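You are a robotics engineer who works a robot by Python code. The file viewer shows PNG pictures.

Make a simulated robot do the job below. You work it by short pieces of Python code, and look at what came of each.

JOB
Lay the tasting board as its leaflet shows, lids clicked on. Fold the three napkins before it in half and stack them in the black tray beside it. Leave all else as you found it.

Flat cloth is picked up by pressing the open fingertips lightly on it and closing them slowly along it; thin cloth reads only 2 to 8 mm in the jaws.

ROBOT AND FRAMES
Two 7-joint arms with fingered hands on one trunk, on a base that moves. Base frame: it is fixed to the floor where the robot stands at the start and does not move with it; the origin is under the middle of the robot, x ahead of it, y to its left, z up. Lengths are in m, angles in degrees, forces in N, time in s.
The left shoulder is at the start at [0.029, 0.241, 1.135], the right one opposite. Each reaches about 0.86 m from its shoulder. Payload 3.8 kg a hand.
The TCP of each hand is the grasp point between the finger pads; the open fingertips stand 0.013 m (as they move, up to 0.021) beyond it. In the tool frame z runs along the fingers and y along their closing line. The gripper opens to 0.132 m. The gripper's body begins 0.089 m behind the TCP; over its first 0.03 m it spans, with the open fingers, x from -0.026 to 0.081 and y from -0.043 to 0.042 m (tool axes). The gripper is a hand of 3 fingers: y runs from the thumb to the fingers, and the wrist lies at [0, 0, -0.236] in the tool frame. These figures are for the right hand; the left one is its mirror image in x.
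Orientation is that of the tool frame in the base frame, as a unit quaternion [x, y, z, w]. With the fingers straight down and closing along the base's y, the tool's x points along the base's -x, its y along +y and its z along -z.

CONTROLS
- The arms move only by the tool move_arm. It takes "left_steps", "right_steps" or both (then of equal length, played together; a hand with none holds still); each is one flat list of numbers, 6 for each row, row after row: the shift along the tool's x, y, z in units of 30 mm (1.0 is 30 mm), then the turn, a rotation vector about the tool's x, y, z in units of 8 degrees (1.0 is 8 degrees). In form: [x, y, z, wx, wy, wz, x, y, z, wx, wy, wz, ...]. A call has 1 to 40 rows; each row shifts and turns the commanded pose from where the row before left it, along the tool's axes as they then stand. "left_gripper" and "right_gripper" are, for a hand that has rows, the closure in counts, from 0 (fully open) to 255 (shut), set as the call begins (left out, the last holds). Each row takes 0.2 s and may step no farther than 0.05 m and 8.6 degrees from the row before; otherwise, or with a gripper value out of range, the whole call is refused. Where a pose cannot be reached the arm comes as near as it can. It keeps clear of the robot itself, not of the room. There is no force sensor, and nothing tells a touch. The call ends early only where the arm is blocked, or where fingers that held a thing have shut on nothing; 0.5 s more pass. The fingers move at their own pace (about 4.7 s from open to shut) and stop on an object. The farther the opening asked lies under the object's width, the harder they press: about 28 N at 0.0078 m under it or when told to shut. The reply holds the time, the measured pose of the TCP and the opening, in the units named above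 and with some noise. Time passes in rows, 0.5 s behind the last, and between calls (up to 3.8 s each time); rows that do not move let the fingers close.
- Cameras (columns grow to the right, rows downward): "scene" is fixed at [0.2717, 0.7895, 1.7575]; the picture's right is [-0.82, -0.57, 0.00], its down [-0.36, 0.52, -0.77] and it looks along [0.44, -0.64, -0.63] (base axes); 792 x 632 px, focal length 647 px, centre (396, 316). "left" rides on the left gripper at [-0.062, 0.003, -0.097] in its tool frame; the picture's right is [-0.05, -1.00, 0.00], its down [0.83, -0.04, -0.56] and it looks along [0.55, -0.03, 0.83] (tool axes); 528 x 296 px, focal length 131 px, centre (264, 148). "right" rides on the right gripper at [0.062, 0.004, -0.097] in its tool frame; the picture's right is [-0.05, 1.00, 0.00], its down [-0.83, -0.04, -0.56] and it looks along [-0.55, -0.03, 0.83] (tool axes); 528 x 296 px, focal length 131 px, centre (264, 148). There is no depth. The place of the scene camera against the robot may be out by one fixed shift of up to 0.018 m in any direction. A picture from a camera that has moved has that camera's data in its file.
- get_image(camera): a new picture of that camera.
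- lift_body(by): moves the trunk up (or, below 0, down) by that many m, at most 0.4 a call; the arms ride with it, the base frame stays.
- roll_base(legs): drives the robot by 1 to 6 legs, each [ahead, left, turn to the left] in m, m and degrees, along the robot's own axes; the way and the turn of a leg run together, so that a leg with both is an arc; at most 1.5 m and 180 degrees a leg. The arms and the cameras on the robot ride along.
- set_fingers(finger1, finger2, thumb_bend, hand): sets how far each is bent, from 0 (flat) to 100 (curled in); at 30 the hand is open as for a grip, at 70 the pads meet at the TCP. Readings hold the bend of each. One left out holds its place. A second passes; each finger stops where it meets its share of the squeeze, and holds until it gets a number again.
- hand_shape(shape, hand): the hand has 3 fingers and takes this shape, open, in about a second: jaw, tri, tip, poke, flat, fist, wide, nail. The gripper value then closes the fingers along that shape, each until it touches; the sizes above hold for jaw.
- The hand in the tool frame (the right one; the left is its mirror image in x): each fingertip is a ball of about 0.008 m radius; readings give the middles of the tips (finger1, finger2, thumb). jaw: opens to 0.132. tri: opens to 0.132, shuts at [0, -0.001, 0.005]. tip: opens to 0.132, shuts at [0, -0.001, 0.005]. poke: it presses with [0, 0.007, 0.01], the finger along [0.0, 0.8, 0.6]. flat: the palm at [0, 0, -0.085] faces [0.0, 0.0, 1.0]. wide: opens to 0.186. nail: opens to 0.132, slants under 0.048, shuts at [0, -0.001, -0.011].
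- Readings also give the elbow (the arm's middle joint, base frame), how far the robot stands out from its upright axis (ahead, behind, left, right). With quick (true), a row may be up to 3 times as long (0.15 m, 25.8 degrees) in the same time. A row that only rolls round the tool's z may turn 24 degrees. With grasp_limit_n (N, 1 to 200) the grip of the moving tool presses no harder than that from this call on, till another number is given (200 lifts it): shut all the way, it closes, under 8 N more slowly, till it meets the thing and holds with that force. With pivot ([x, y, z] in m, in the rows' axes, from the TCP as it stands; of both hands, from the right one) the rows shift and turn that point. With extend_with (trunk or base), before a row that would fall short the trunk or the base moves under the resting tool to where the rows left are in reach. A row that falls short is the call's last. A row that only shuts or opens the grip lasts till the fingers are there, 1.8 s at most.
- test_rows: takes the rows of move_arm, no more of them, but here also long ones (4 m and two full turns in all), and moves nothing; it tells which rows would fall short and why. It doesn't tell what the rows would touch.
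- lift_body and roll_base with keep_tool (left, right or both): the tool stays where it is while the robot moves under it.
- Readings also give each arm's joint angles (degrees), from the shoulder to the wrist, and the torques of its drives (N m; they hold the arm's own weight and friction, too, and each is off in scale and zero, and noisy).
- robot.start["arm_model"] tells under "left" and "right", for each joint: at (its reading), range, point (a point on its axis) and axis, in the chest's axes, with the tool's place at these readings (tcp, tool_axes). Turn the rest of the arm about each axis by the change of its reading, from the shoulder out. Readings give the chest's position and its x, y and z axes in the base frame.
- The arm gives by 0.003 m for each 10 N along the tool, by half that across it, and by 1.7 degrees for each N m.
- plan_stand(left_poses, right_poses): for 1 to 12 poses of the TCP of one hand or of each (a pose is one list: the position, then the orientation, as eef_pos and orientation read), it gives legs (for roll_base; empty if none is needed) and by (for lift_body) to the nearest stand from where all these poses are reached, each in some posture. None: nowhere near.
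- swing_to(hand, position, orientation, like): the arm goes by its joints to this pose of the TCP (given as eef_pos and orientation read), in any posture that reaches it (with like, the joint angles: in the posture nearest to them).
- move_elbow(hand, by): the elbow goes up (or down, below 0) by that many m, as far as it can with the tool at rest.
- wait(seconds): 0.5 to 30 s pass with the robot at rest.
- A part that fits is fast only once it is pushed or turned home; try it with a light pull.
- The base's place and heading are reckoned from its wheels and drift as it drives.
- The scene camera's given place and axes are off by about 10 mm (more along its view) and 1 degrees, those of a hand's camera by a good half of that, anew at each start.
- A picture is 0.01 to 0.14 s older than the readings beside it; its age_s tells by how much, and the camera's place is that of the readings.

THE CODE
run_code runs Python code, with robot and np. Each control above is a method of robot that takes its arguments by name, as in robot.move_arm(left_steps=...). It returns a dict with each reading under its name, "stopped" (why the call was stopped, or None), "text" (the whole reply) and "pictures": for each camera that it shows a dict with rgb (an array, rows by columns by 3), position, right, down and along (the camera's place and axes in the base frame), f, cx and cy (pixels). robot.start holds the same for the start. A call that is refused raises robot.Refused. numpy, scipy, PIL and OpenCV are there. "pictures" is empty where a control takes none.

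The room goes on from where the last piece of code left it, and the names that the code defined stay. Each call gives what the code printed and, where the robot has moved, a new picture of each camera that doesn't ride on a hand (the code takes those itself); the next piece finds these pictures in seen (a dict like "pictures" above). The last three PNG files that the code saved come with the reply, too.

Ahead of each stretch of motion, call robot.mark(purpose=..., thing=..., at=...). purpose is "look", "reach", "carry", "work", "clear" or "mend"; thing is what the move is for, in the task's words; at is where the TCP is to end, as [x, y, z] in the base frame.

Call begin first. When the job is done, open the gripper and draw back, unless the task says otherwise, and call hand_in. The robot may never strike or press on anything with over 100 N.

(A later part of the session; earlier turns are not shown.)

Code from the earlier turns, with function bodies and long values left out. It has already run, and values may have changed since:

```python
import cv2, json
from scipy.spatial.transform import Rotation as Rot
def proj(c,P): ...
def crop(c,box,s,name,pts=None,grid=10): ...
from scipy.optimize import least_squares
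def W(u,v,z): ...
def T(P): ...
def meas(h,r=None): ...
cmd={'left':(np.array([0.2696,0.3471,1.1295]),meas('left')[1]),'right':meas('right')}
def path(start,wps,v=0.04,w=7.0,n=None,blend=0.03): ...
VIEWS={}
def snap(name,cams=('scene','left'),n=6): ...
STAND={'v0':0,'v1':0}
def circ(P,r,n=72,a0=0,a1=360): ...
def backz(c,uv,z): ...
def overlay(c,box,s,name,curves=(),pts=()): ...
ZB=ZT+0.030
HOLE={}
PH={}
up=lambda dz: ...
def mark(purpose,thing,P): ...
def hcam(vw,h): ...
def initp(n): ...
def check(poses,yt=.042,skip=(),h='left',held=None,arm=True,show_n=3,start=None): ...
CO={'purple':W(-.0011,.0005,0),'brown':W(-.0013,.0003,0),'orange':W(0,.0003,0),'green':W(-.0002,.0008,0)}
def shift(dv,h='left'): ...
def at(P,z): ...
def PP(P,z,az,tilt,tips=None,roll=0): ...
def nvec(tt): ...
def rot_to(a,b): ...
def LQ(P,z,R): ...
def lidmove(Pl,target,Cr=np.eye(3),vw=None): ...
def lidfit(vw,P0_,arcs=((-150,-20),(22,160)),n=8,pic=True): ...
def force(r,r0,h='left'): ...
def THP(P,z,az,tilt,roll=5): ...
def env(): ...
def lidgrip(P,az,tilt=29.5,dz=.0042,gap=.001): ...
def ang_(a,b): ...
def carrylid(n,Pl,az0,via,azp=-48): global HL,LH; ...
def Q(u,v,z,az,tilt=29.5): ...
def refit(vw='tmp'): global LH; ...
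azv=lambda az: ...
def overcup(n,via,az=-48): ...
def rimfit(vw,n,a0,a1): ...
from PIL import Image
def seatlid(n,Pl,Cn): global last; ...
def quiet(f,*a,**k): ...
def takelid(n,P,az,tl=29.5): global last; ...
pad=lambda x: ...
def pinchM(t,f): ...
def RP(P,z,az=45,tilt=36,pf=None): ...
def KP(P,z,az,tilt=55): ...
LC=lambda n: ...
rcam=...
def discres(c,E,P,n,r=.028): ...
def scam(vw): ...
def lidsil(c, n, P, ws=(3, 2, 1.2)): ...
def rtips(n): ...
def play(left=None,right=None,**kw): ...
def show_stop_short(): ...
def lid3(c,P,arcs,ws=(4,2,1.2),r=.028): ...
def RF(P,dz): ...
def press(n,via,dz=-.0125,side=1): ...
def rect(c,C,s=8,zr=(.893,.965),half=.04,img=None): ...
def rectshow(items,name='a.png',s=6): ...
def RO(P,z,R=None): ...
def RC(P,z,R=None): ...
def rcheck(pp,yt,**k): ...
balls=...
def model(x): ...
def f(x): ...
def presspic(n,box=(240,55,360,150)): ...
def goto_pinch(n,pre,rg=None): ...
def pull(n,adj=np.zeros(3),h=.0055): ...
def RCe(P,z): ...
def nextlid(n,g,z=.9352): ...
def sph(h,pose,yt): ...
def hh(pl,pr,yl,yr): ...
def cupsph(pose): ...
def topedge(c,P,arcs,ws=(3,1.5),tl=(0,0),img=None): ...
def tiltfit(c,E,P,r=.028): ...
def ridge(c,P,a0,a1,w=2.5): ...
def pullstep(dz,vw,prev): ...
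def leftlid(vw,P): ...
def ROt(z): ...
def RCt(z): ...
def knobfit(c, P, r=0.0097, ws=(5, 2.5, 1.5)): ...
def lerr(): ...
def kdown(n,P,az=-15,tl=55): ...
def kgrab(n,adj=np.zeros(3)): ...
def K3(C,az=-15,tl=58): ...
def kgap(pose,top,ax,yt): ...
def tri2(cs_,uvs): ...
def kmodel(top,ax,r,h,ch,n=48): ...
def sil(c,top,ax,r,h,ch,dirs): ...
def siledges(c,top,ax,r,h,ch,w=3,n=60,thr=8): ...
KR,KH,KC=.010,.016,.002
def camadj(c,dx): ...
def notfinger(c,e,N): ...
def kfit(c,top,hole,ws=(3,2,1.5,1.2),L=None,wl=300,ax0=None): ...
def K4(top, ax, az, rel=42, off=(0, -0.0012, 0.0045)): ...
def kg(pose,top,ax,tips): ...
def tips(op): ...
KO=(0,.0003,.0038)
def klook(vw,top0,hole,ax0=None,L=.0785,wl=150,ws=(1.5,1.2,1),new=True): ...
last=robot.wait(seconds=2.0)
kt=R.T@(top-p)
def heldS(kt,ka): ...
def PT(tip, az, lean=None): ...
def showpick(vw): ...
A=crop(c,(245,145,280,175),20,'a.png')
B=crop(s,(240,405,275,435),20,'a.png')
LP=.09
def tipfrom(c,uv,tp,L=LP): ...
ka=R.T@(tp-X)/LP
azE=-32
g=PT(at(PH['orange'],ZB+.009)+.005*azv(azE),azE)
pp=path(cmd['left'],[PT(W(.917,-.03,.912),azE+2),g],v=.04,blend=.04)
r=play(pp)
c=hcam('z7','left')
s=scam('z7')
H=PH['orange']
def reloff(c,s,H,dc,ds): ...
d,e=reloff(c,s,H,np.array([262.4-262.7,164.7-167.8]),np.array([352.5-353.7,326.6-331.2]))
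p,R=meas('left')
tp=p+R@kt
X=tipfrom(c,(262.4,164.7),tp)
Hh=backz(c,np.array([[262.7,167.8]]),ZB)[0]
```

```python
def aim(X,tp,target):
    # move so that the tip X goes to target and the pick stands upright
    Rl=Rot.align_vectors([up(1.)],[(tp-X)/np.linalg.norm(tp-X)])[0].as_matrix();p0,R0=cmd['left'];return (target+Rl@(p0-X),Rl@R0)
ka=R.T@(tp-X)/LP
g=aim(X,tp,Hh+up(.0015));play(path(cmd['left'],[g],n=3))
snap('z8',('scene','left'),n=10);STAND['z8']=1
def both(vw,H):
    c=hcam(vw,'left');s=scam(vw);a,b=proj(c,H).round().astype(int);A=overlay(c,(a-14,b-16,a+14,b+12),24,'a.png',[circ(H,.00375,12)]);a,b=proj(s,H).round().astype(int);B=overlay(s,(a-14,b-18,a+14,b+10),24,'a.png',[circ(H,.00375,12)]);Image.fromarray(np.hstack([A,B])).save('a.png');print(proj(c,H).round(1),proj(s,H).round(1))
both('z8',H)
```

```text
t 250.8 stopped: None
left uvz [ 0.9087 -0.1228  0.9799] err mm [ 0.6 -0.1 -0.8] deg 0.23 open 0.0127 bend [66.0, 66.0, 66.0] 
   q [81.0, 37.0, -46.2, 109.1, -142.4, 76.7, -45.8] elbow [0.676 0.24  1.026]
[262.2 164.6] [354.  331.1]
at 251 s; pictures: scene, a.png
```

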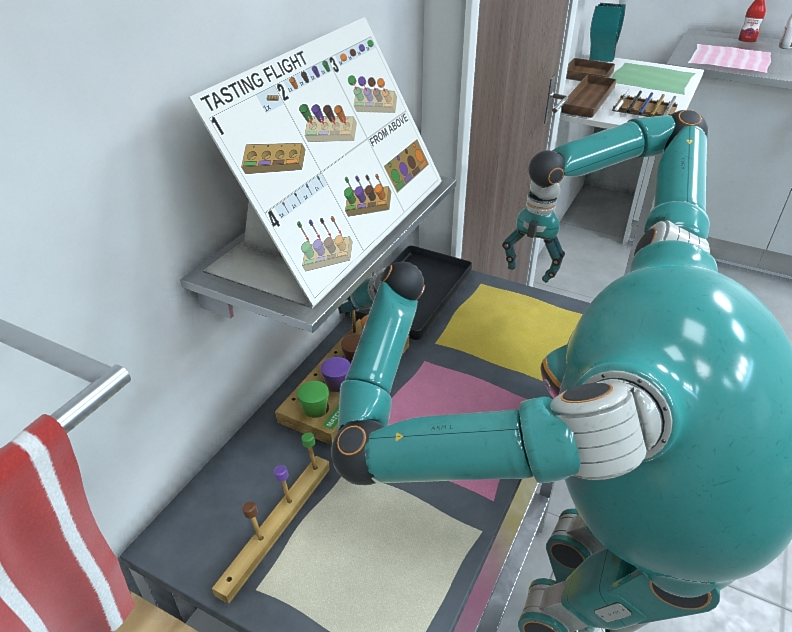

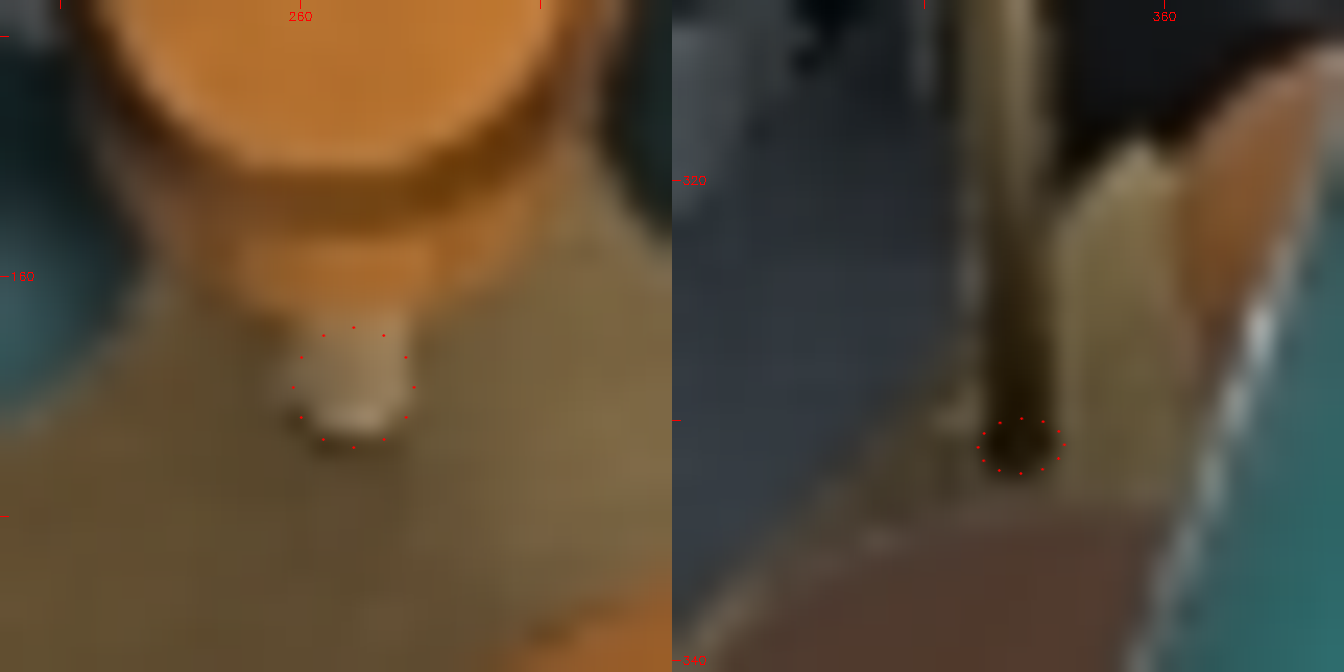

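```python
yv=cmd['left'][1][:,1];r0=last
b=shift(.0004*yv);pp=[(b[0]-up(z),b[1]) for z in(.002,.005,.008,.011)]
mark('work','orange pick',pp[-1][0]);r=play(pp);print(r['left_fingertips'],force(r,r0))
snap('z9',('scene','left'),n=10);STAND['z9']=1;both('z9',H)
A=[crop(VIEWS[v]['left'],(235,120,295,180),8,'b.png') for v in('z8','z9')];Image.fromarray(np.hstack(A)).save('b.png')
```

```text
t 252.0 stopped: None
left uvz [ 0.9095 -0.1217  0.9696] err mm [ 1.2  0.6 -0.1] deg 0.15 open 0.0127 bend [66.0, 66.0, 66.0] 
   q [79.9, 37.0, -46.8, 108.9, -143.5, 75.5, -45.8] elbow [0.673 0.243 1.02 ]
[[-0.012, 0.0138, 0.0055], [0.0112, 0.0152, 0.0053], [0.0001, -0.0157, 0.0041]] [-0.4  0.9  1.2]
[263.  163.6] [354.  331.1]
at 252 s; pictures: scene, a.png, b.png
```

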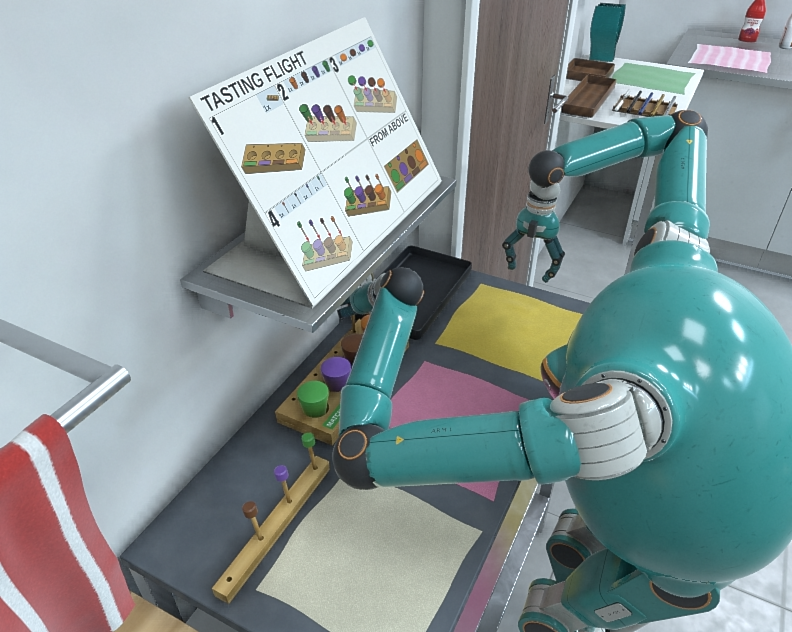

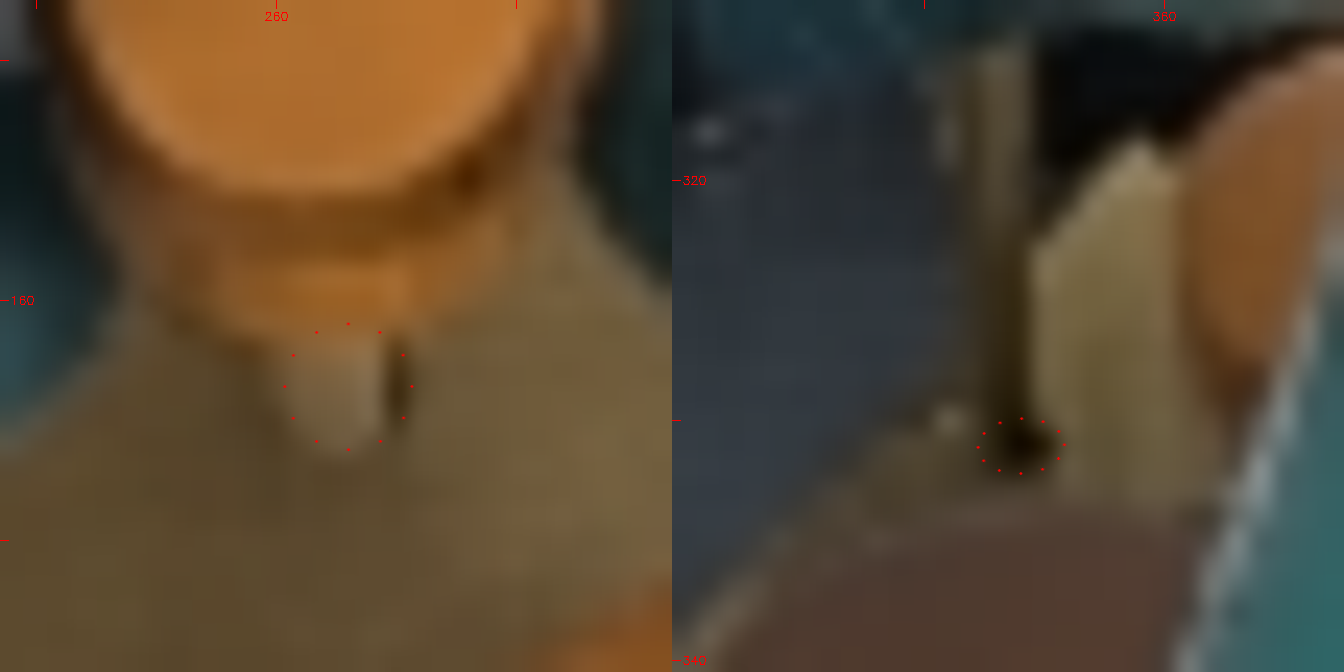

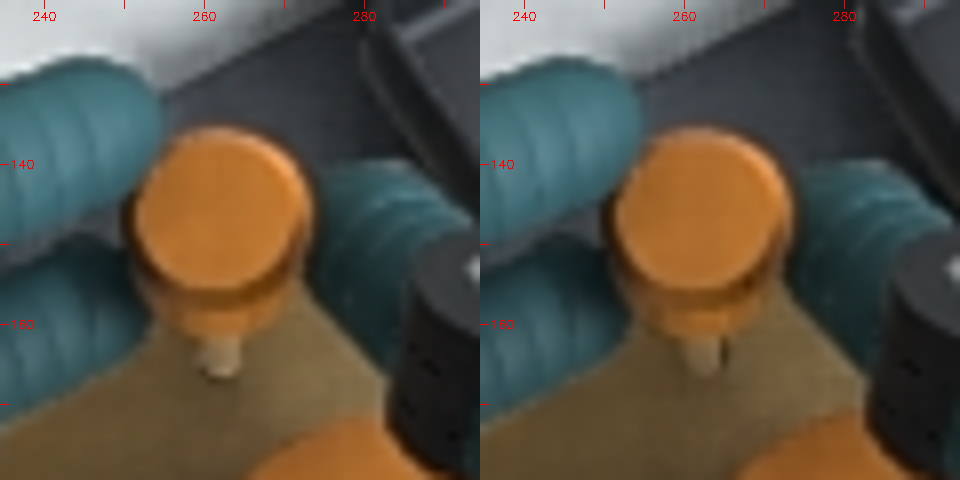

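```python
def kdiff(a,b,box=(248,130,278,162)):
    x0,y0,x1,y1=box;A=VIEWS[a]['left']['rgb'][y0:y1,x0:x1].astype(float);B=VIEWS[b]['left']['rgb'][y0:y1,x0:x1].astype(float);return np.abs(A-B).mean().round(1)
def kin(vw):
    c=hcam(vw,'left');p,R=meas('left',VIEWS[vw]['r']);t_,a_,e_,n_=kfit(c,p+R@kt,None,ws=(1.5,1.2,1),ax0=R@ka);return (R.T@(t_-p)*1000).round(1),e_
print(kin('z8'),kin('z9'))
b=shift(-.0006*yv)
for i,dz in enumerate((.007,.005,.005)):
    g=(b[0]-up(dz),b[1]);pp=path(cmd['left'],[g],n=2);cl,o=quiet(check,pp,yt=(.016,)*3,arm=False,show_n=3);print(o)
    if cl<2:break
    r=play(pp);b=g;vw='z1%d'%i;snap(vw,('left',),n=8);STAND[vw]=1;F=force(r,r0)
    print(r['left_fingertips'],'F',F,kin(vw),'depth',((ZB+LP-(meas('left')[0]+meas('left')[1]@kt)[2])*1000).round(1))
    if F[2]>2.5 or abs(lerr()[2])>.0012 or np.linalg.norm(kin(vw)[0]-kin('z9')[0])>1.2: break
A=[crop(VIEWS[v]['left'],(235,120,295,180),8,'b.png') for v in('z9',vw)];Image.fromarray(np.hstack(A)).save('b.png')
```

```text
(array([-7.4,  0.4, -3.6]), np.float64(0.11)) (array([-7.5,  0.3, -3.7]), np.float64(0.12))
  clear 2 rows [(17, 'lidorange', 2), (25, 'cuporange', 2), (28, 'lidbrown', 2)]

t 252.7 stopped: None
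left uvz [ 0.9087 -0.1221  0.9621] err mm [ 0.6  0.8 -0.6] deg 0.30 open 0.0135 bend [67.0, 66.0, 66.0] 
   q [79.2, 36.9, -47.3, 109.0, -144.2, 75.0, -45.6] elbow [0.671 0.243 1.016]
[[-0.0118, 0.0141, 0.0054], [0.0112, 0.0152, 0.0053], [0.0003, -0.017, 0.0041]] F [0.4 0.4 0.3] (array([-6.5, -0.1, -2.7]), np.float64(0.11)) depth 16.7
at 253 s; pictures: scene, b.png
```

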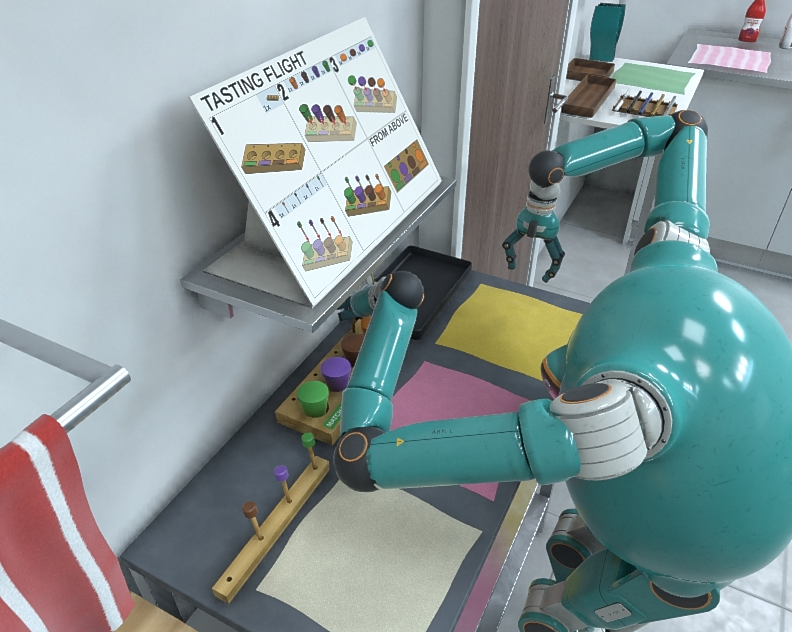

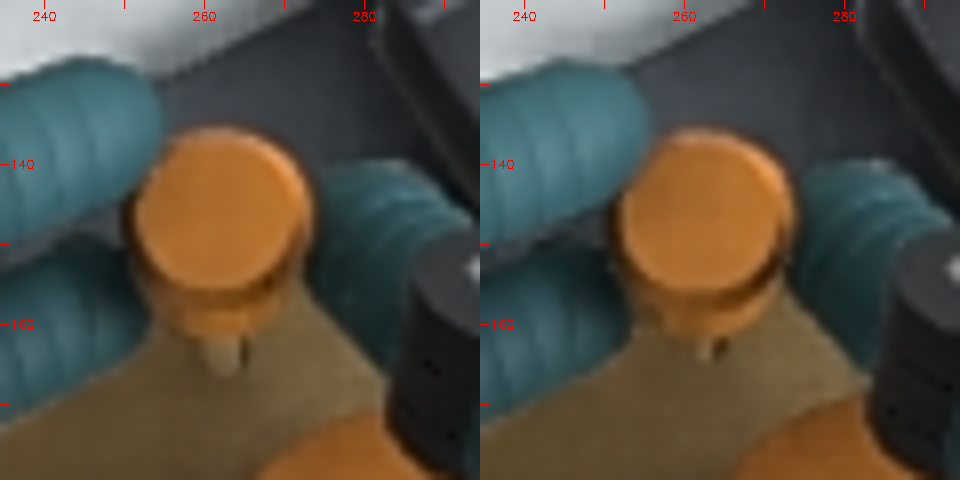

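```python
def ktop(vw):
    p,R=meas('left',VIEWS[vw]['r']);return p+R@kin(vw)[0]/1000
d=ktop('z10')-Hh;print(T(d)*1000)
b=shift(-at(d,0)*.9);prev='z10'
for i,dz in enumerate((.005,.004,.004)):
    g=(b[0]-up(dz),b[1]);pp=path(cmd['left'],[g],n=2);cl,o=quiet(check,pp,yt=(.016,)*3,arm=False,show_n=3);print(o)
    if cl<2:break
    r=play(pp);b=g;vw='z2%d'%i;snap(vw,('left',),n=8);STAND[vw]=1;F=force(r,r0)
    print(r['left_fingertips'],'F',F,kin(vw),'depth',((ZB+LP-ktop(vw)[2])*1000).round(1),T(ktop(vw)-Hh)*1000)
    if F[2]>2.5 or abs(lerr()[2])>.0015 or kin(vw)[0][0]<-8.2: break
A=[crop(VIEWS[v]['left'],(235,120,295,180),8,'b.png') for v in('z10',vw)];Image.fromarray(np.hstack(A)).save('b.png')
```

```text
[-0.6979  0.689  73.3762]
  clear 2 rows [(13, 'lidorange', 2), (21, 'cuporange', 2), (25, 'lidbrown', 2)]

t 253.4 stopped: None
left uvz [ 0.9089 -0.1233  0.9582] err mm [0.2 0.2 0.5] deg 0.17 open 0.0135 bend [67.0, 66.0, 66.0] 
   q [78.4, 36.2, -46.8, 108.8, -145.1, 75.1, -46.2] elbow [0.67  0.241 1.01 ]
[[-0.0118, 0.0141, 0.0054], [0.0123, 0.0136, 0.005], [-0.0003, -0.0162, 0.0036]] F [ 0.1 -0.   1.4] (array([-2.1, -0.7,  4.3]), np.float64(0.31)) depth 28.4 [ 1.5012 -2.2411 61.6317]
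  clear 2 rows [(10, 'lidorange', 2), (18, 'cuporange', 2), (22, 'lidbrown', 2)]

t 254.3 stopped: None
left uvz [ 0.9094 -0.1229  0.9538] err mm [0.7 0.5 0.1] deg 0.17 open 0.0105 bend [69.0, 68.0, 67.0] 
   q [78.0, 36.2, -47.1, 108.6, -145.5, 74.6, -46.1] elbow [0.669 0.241 1.008]
[[-0.0112, 0.0108, 0.0045], [0.0117, 0.0111, 0.0043], [-0.0005, -0.0113, 0.0034]] F [0.7 0.5 0.9] (array([-19.2,  -0.9, -16.5]), np.float64(0.1)) depth 6.4 [-2.9867  0.0677 83.6123]
at 254 s; pictures: scene, b.png
```

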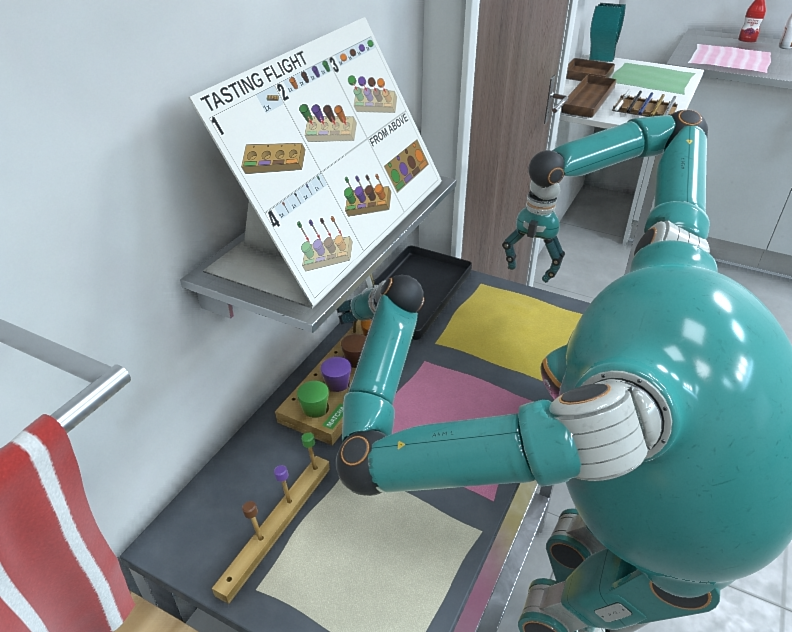

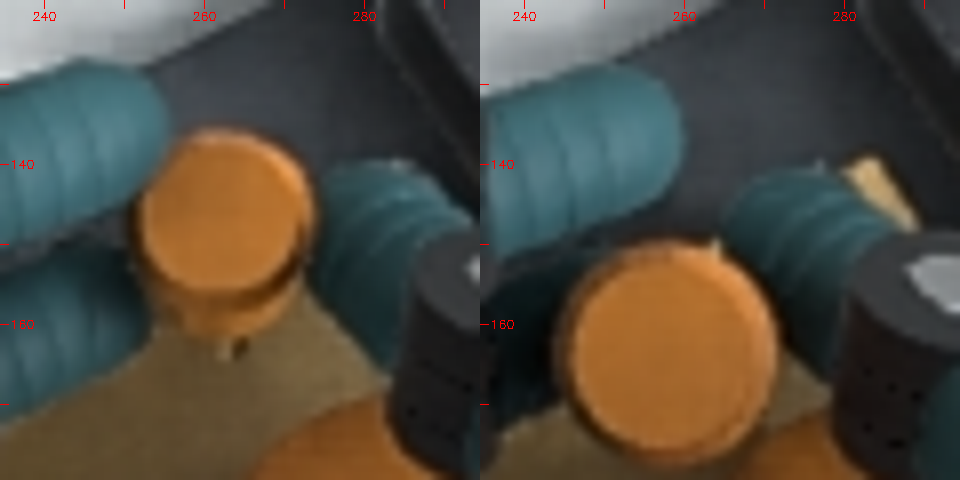

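```python
snap('z30',('scene','left','right'),n=10);STAND['z30']=1
c=hcam('z30','left');s=scam('z30');print(seen.keys(),robot.get_image(camera='left')['left_fingertips'] if 0 else '')
rr=robot.get_image(camera='left');print(rr['text'][:500])
t0=backz(c,np.array([[258.3,164.]]),.972)[0]
top,ax,e_,n_=kfit(c,t0,Hh,ws=(3,2,1.5,1.2));print('top',T(top).round(4),e_,n_,'axis',T(ax).round(3),'above hole',np.linalg.norm(top-Hh))
for vw in('z10','z20'):
    cc=hcam(vw,'left');t_,a_,e_,n_=kfit(cc,backz(cc,np.array([[262,146.]]),.971)[0],Hh,ws=(2,1.5,1.2));print(vw,T(t_).round(4),T(a_).round(3),e_,np.linalg.norm(t_-Hh))
overlay(c,(215,115,315,205),9,'a.png',kmodel(top,ax,KR,KH,KC,24)+balls(c,'left')+[circ(Hh,.00375,12)])
overlay(s,(325,280,395,350),12,'b.png',kmodel(top,ax,KR,KH,KC,24)+[np.array([top-t*ax for t in np.linspace(.016,.075,6)])])
A=[crop(VIEWS[v]['left'],(235,120,295,180),6,'c.png') for v in('z9','z10','z20','z21')];Image.fromarray(np.hstack(A)).save('c.png')
```

```text
dict_keys(['scene']) 
taken
top [ 0.8991 -0.1146  0.9646] 0.29 85 axis [-0.167  0.133  0.977] above hole 0.07078884479670089
z10 [ 0.9101 -0.1233  0.969 ] [-0.012  0.01   1.   ] 0.09 0.07355172443504668
z20 [ 0.9088 -0.1233  0.9686] [-0.029  0.01   1.   ] 0.08 0.07313368479415853
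at 254 s; pictures: a.png, b.png, c.png
```

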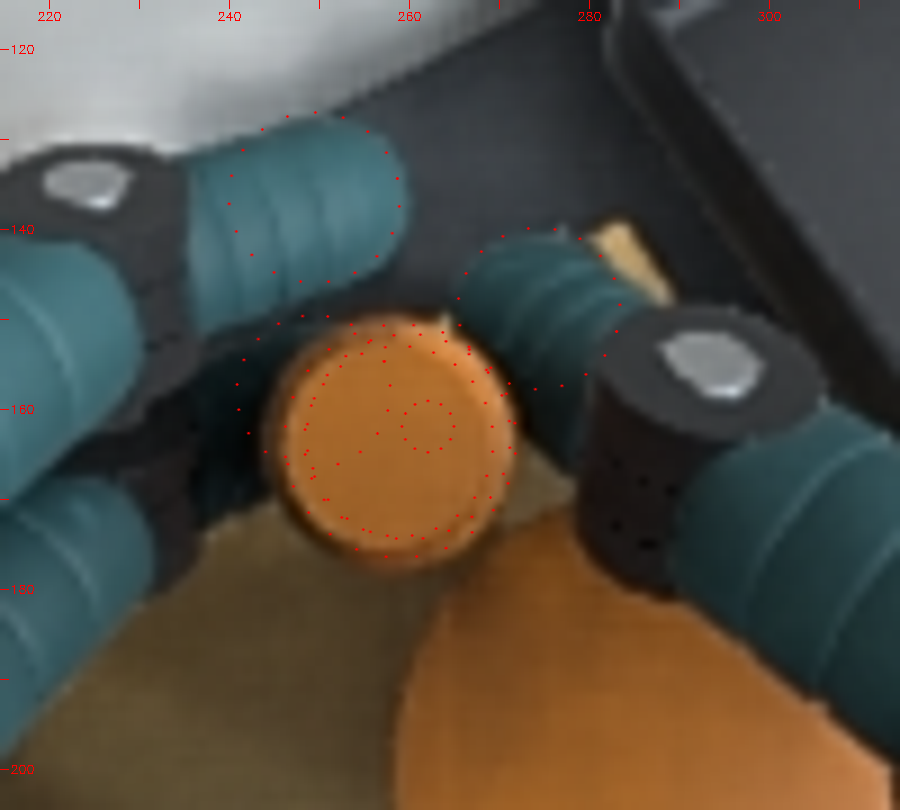

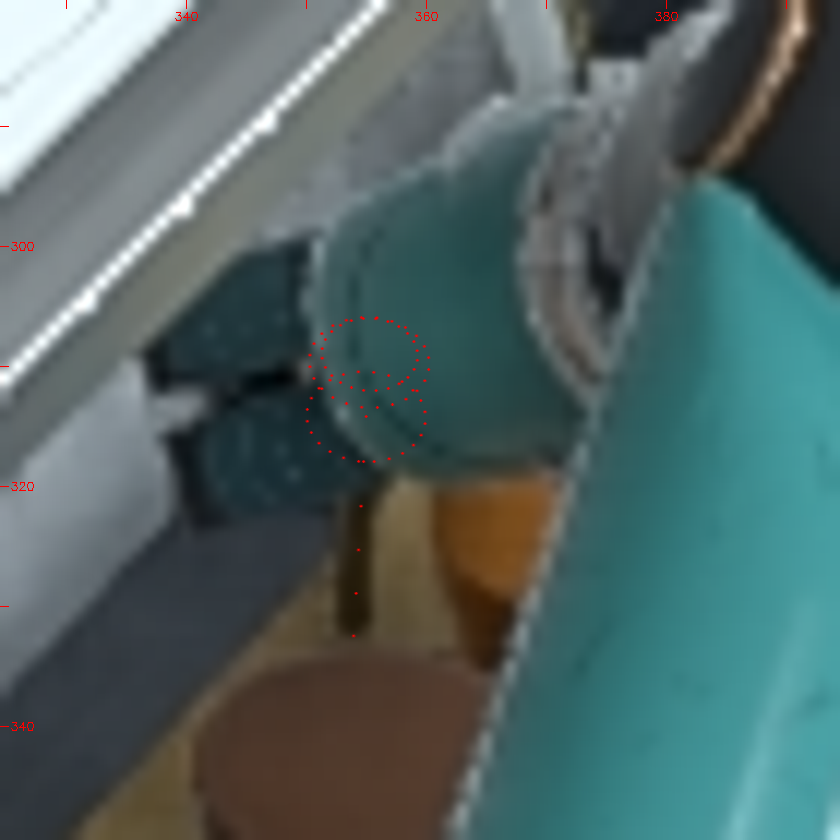

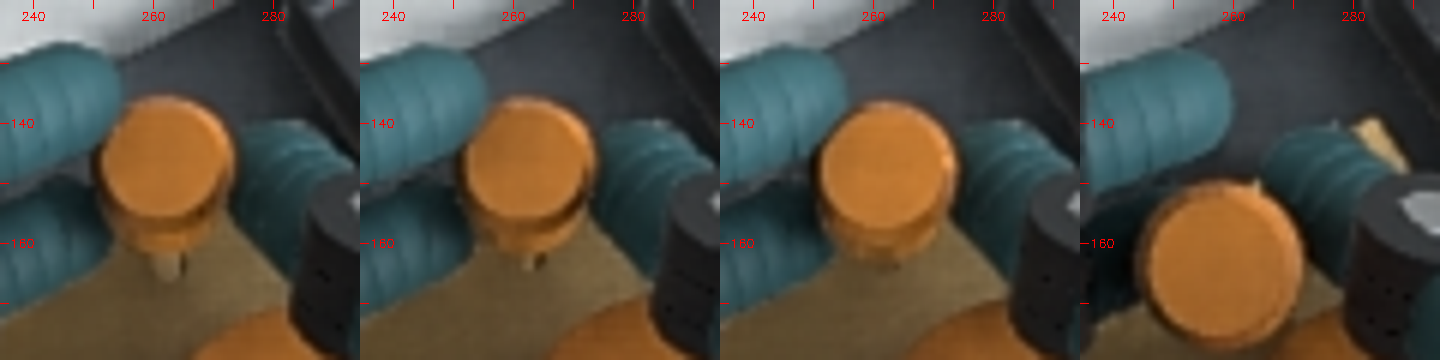

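```python
for z in(.968,.974,.98):
    t0=backz(c,np.array([[257.8,164.2]]),z)[0]
    top,ax,e_,n_=kfit(c,t0,Hh,ws=(1.2,1,1));print('top',T(top).round(4),e_,n_,'axis',T(ax).round(3),'above hole',np.linalg.norm(top-Hh))
p,R=meas('left');print(R.T@(top-.009*ax-p),kg((p,R),top,ax,last['left_fingertips']))
overlay(c,(225,125,295,195),12,'a.png',kmodel(top,ax,KR,KH,KC,24))
# leaflet, rectified
im=np.mean([VIEWS[v]['scene']['rgb'] for v in('z0','z6','z7','z8','z9','z30')],0).astype(np.uint8)
M=cv2.getPerspectiveTransform(np.float32([[191,97],[362,18],[441,180],[313,304]]),np.float32([[0,0],[1500,0],[1500,1100],[0,1100]]))
Image.fromarray(cv2.warpPerspective(im,M,(1500,1100),flags=cv2.INTER_LANCZOS4)).save('b.png')
rc=rcam('z30');uv=proj(rc,Hh+up(.04));print(uv);Image.fromarray(cv2.resize(rc['rgb'],None,fx=3,fy=3,interpolation=cv2.INTER_CUBIC)).save('c.png')
```

```text
top [ 0.898  -0.1132  0.9725] 0.12 79 axis [-0.164  0.138  0.977] above hole 0.07885124666633175
top [ 0.898  -0.1132  0.9726] 0.12 79 axis [-0.164  0.138  0.977] above hole 0.07893967687734965
top [ 0.898  -0.1132  0.9725] 0.13 80 axis [-0.164  0.138  0.977] above hole 0.07886538339346652
[ 0.0006  0.0023 -0.0162] [(np.float64(6.0), np.float64(-17.4)), (np.float64(-0.0), np.float64(-31.4)), (np.float64(3.8), np.float64(-24.5))]
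[154.934  252.5029]
at 254 s; pictures: a.png, b.png, c.png
```

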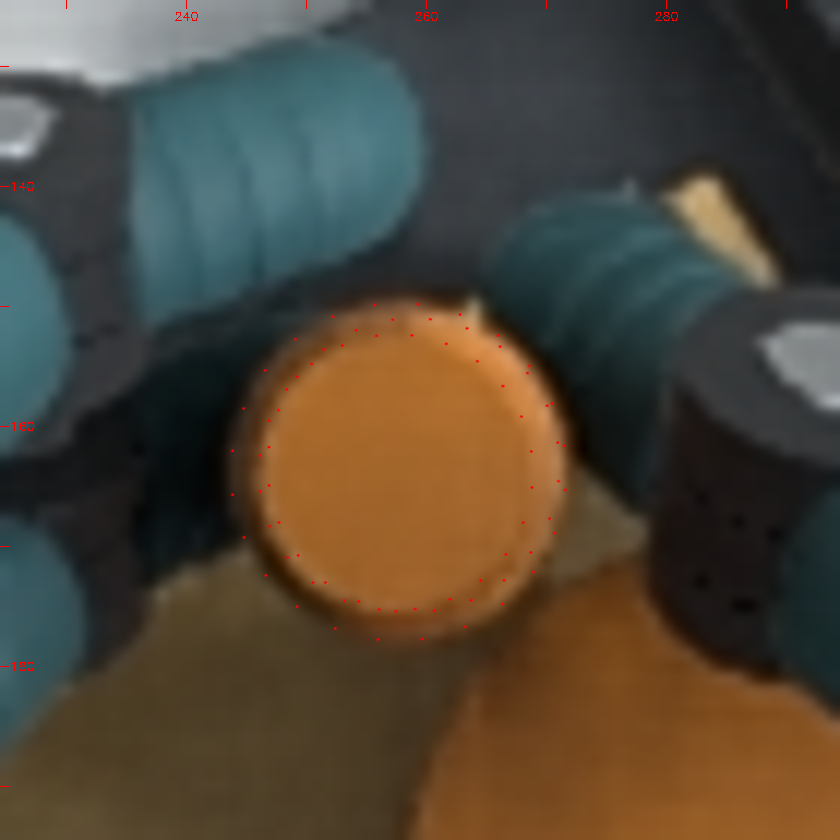

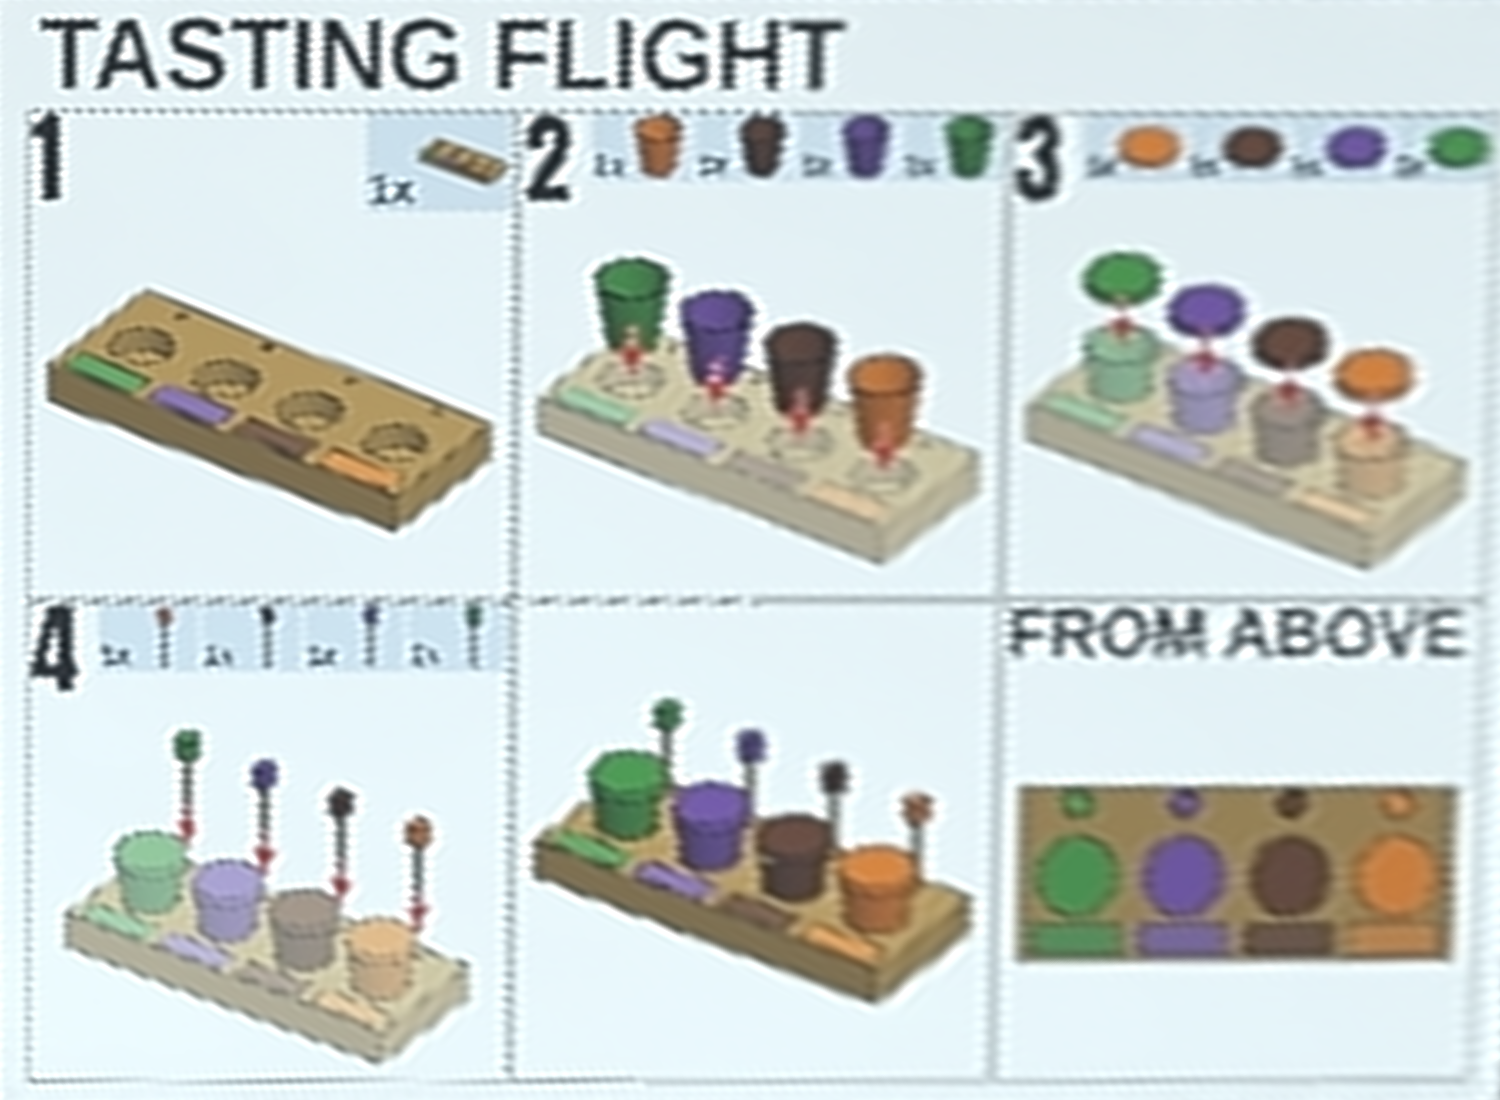

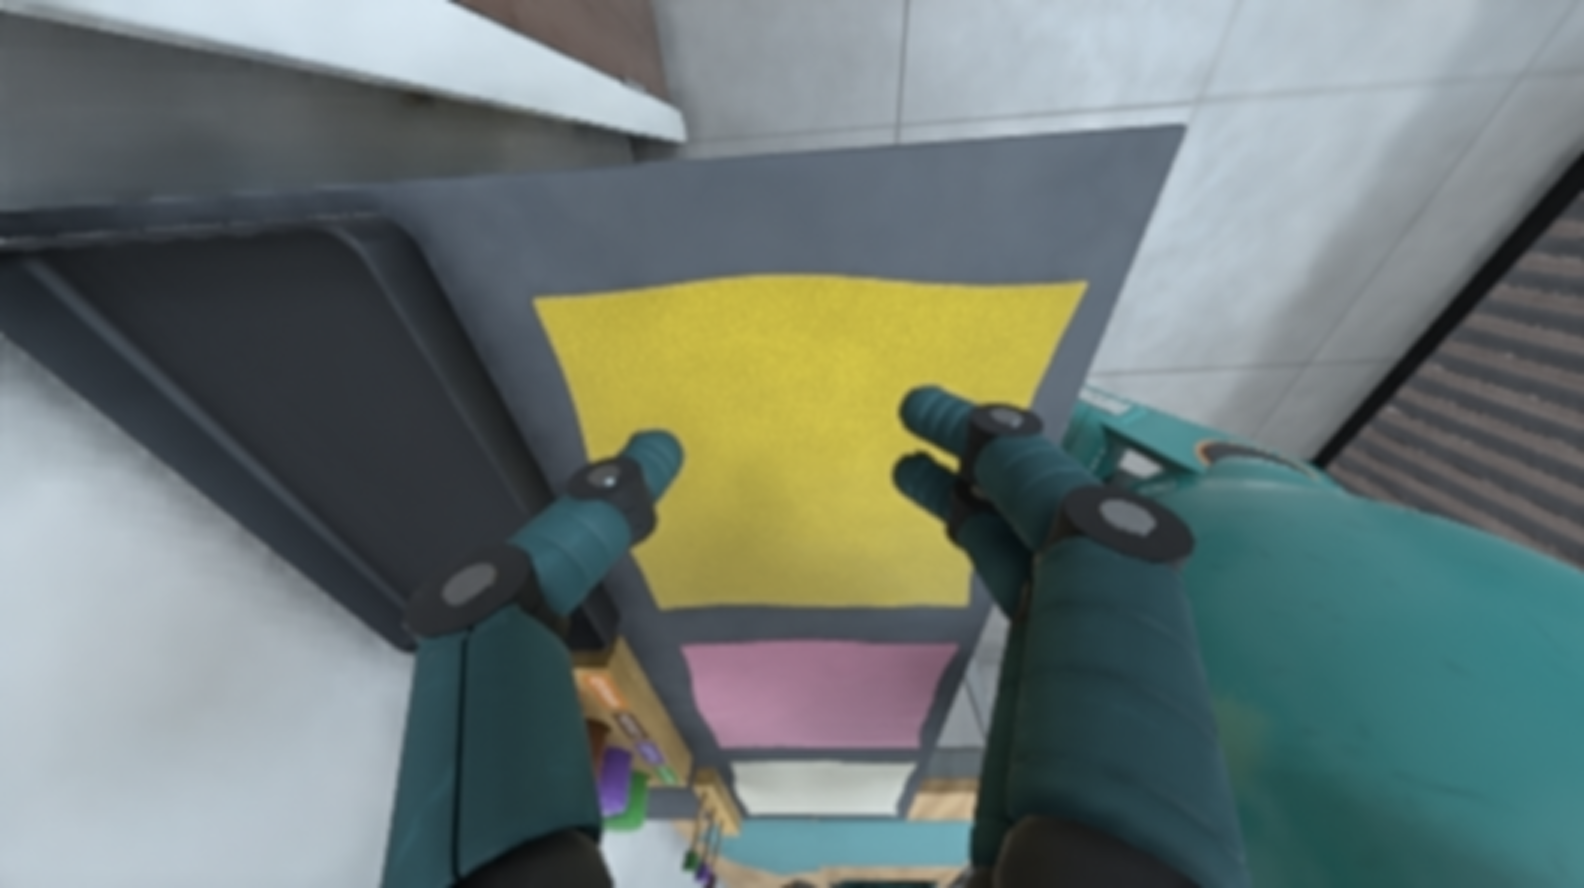

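```python
g=shift(up(.008))
pp=[cmd['left']]*3+[shift(up(.003)),g]
check([cmd['left']]+pp,yt=(.027,)*3,arm=False,show_n=4)
mark('clear','orange pick',g[0])
r=play(pp,lg=184)
top,ax=klook('z31',Hh+.0735*np.array(W(-.07,.055,.996)),Hh,L=.0735,wl=50,ws=(4,3,2,1.5,1.2));print(np.linalg.norm(top-Hh))
```

```text
clear 6 rows [(9, 'lidorange', 1), (17, 'cuporange', 1), (22, 'lidbrown', 1), (30, 'cupbrown', 1)]
t 256.6 stopped: None
left uvz [ 0.9089 -0.123   0.961 ] err mm [ 0.2  0.5 -0.7] deg 0.29 open 0.0365 bend [59.0, 59.0, 59.0] 
   q [78.7, 36.3, -46.7, 108.8, -144.7, 75.3, -46.2] elbow [0.67  0.241 1.012]
z31 top [ 0.9018 -0.1174  0.9697] 0.31 29 axis [-0.122  0.089  0.989] centre in tool [ 5.   0.8 -5.7] axis in tool [-0.67  0.04 -0.74]
 tips [[-0.012, 0.0261, 0.0049], [0.012, 0.0262, 0.0054], [0.0001, -0.0278, 0.0041]] [(14.0, -4.5), (8.7, -20.9), (12.2, -14.1)]
0.07505796255171487
at 257 s; pictures: scene, a.png
```

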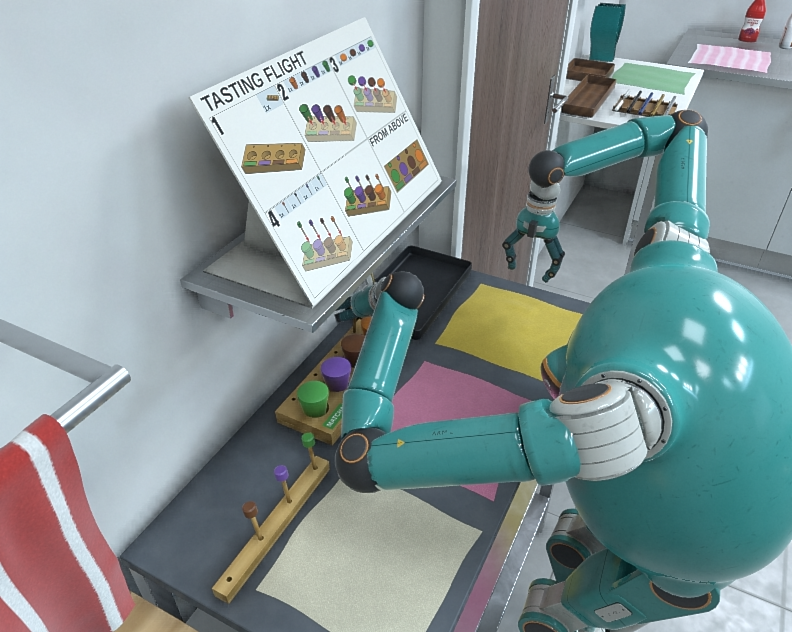

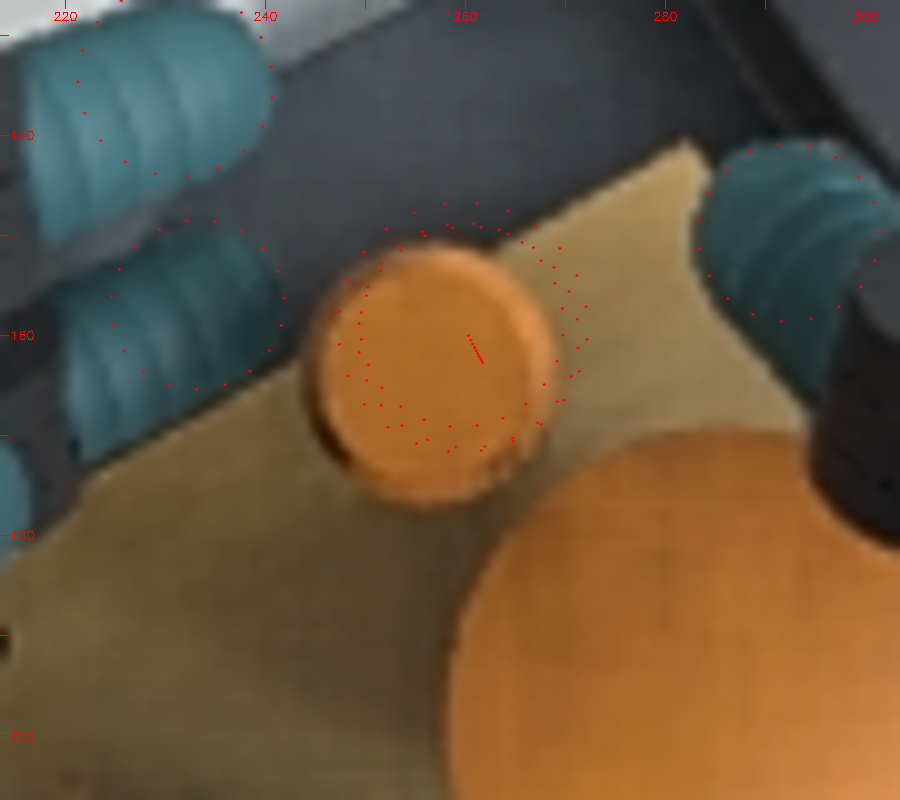

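```python
c=hcam('z31','left')
for z in(.967,.973):
    top,ax=klook('z31',backz(c,np.array([[256.6,164.]]),z)[0],Hh,L=None,ws=(1.5,1.2,1),new=False);print(np.linalg.norm(top-Hh),np.degrees(np.arccos(ax[2])))
```

```text
z31 top [ 0.9001 -0.1139  0.9627] 0.22 74 axis [-0.158  0.147  0.976] centre in tool [12.1  2.4 -3.5] axis in tool [-0.62  0.07 -0.78]
 tips [[-0.012, 0.0261, 0.0049], [0.012, 0.0262, 0.0054], [0.0001, -0.0278, 0.0041]] [(15.5, 1.1), (6.8, -14.2), (15.4, -9.5)]
0.06883369450828422 12.463590594836322
z31 top [ 0.8995 -0.1129  0.9712] 0.12 88 axis [-0.149  0.145  0.978] centre in tool [ 6.3  3.2 -9.7] axis in tool [-0.63  0.07 -0.78]
 tips [[-0.012, 0.0261, 0.0049], [0.012, 0.0262, 0.0054], [0.0001, -0.0278, 0.0041]] [(14.7, -7.2), (8.0, -22.6), (15.4, -18.0)]
0.07738698912784515 11.971363961238318
at 257 s; pictures: a.png
```

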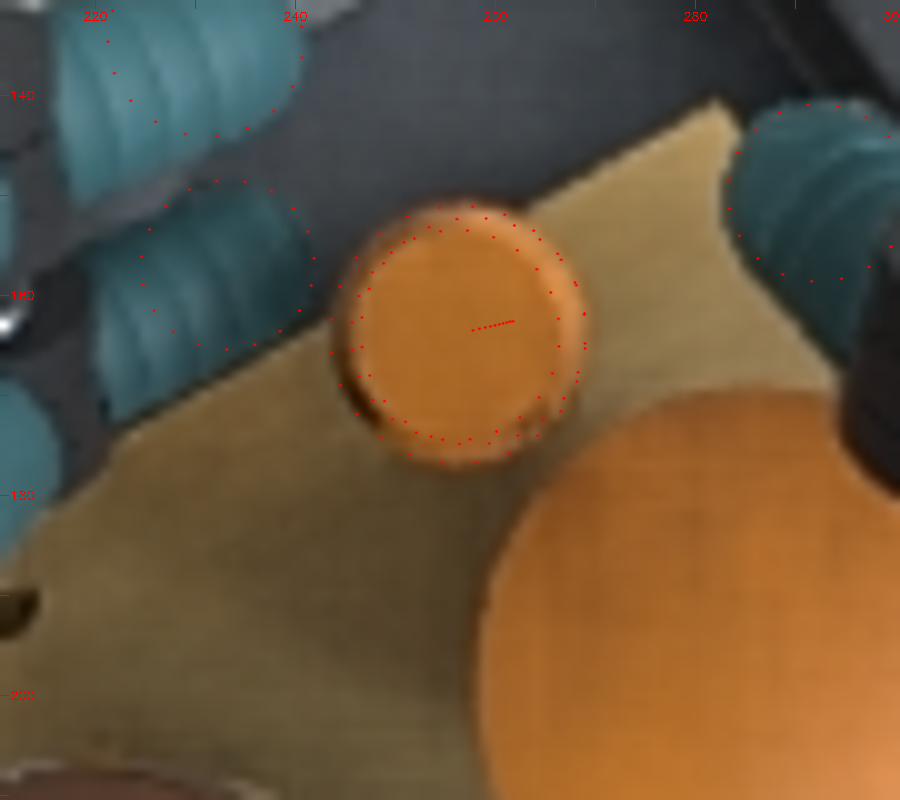

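```python
def Kat(top,ax,R,off=KO): return (top-.009*ax-R@np.array(off)-lerr(),R)
R0=cmd['left'][1];a_=R0.T@ax;Rr=R0@Rot.from_rotvec([np.arctan2(a_[1],-a_[2]),0,0]).as_matrix();print(Rr.T@ax)
g=Kat(top,ax,Rr);pp=path(cmd['left'],[g],n=3)
for q in pp:print([(float(a),float(b)) for a,b in kg((q[0]+lerr(),q[1]),top,ax,tips(.024))])
check(pp,yt=(.022,)*3,arm=False,show_n=4)
mark('mend','orange pick',g[0]);play(pp,lg=209)
top,ax=klook('z32',top,Hh,L=None)
```

```text
[-0.6278  0.     -0.7783]
[(8.2, -5.9), (2.0, -20.9), (6.5, -14.7)]
[(5.9, -4.1), (2.2, -19.2), (4.4, -11.9)]
[(4.1, -2.4), (3.6, -17.5), (3.3, -9.2)]
  clear 3 rows [(14, 'lidorange', 2), (22, 'lidbrown', 3), (23, 'cuporange', 2), (31, 'cupbrown', 3)]
t 257.7 stopped: None
left uvz [ 0.8988 -0.1129  0.9659] err mm [0.8 0.1 0.4] deg 0.20 open 0.0245 bend [63.0, 63.0, 62.0] 
   q [76.5, 40.0, -43.7, 111.0, -138.1, 71.2, -49.8] elbow [0.661 0.264 1.012]
z32 top [ 0.8998 -0.1131  0.9703] 0.18 76 axis [-0.145  0.143  0.979] centre in tool [1.7 0.3 4.9] axis in tool [-0.63 -0.   -0.77]
 tips [[-0.0118, 0.0193, 0.0048], [0.0125, 0.0195, 0.0048], [0.0003, -0.021, 0.0036]] [(3.8, -0.4), (3.0, -15.8), (3.3, -7.1)]
at 258 s; pictures: scene, a.png
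```

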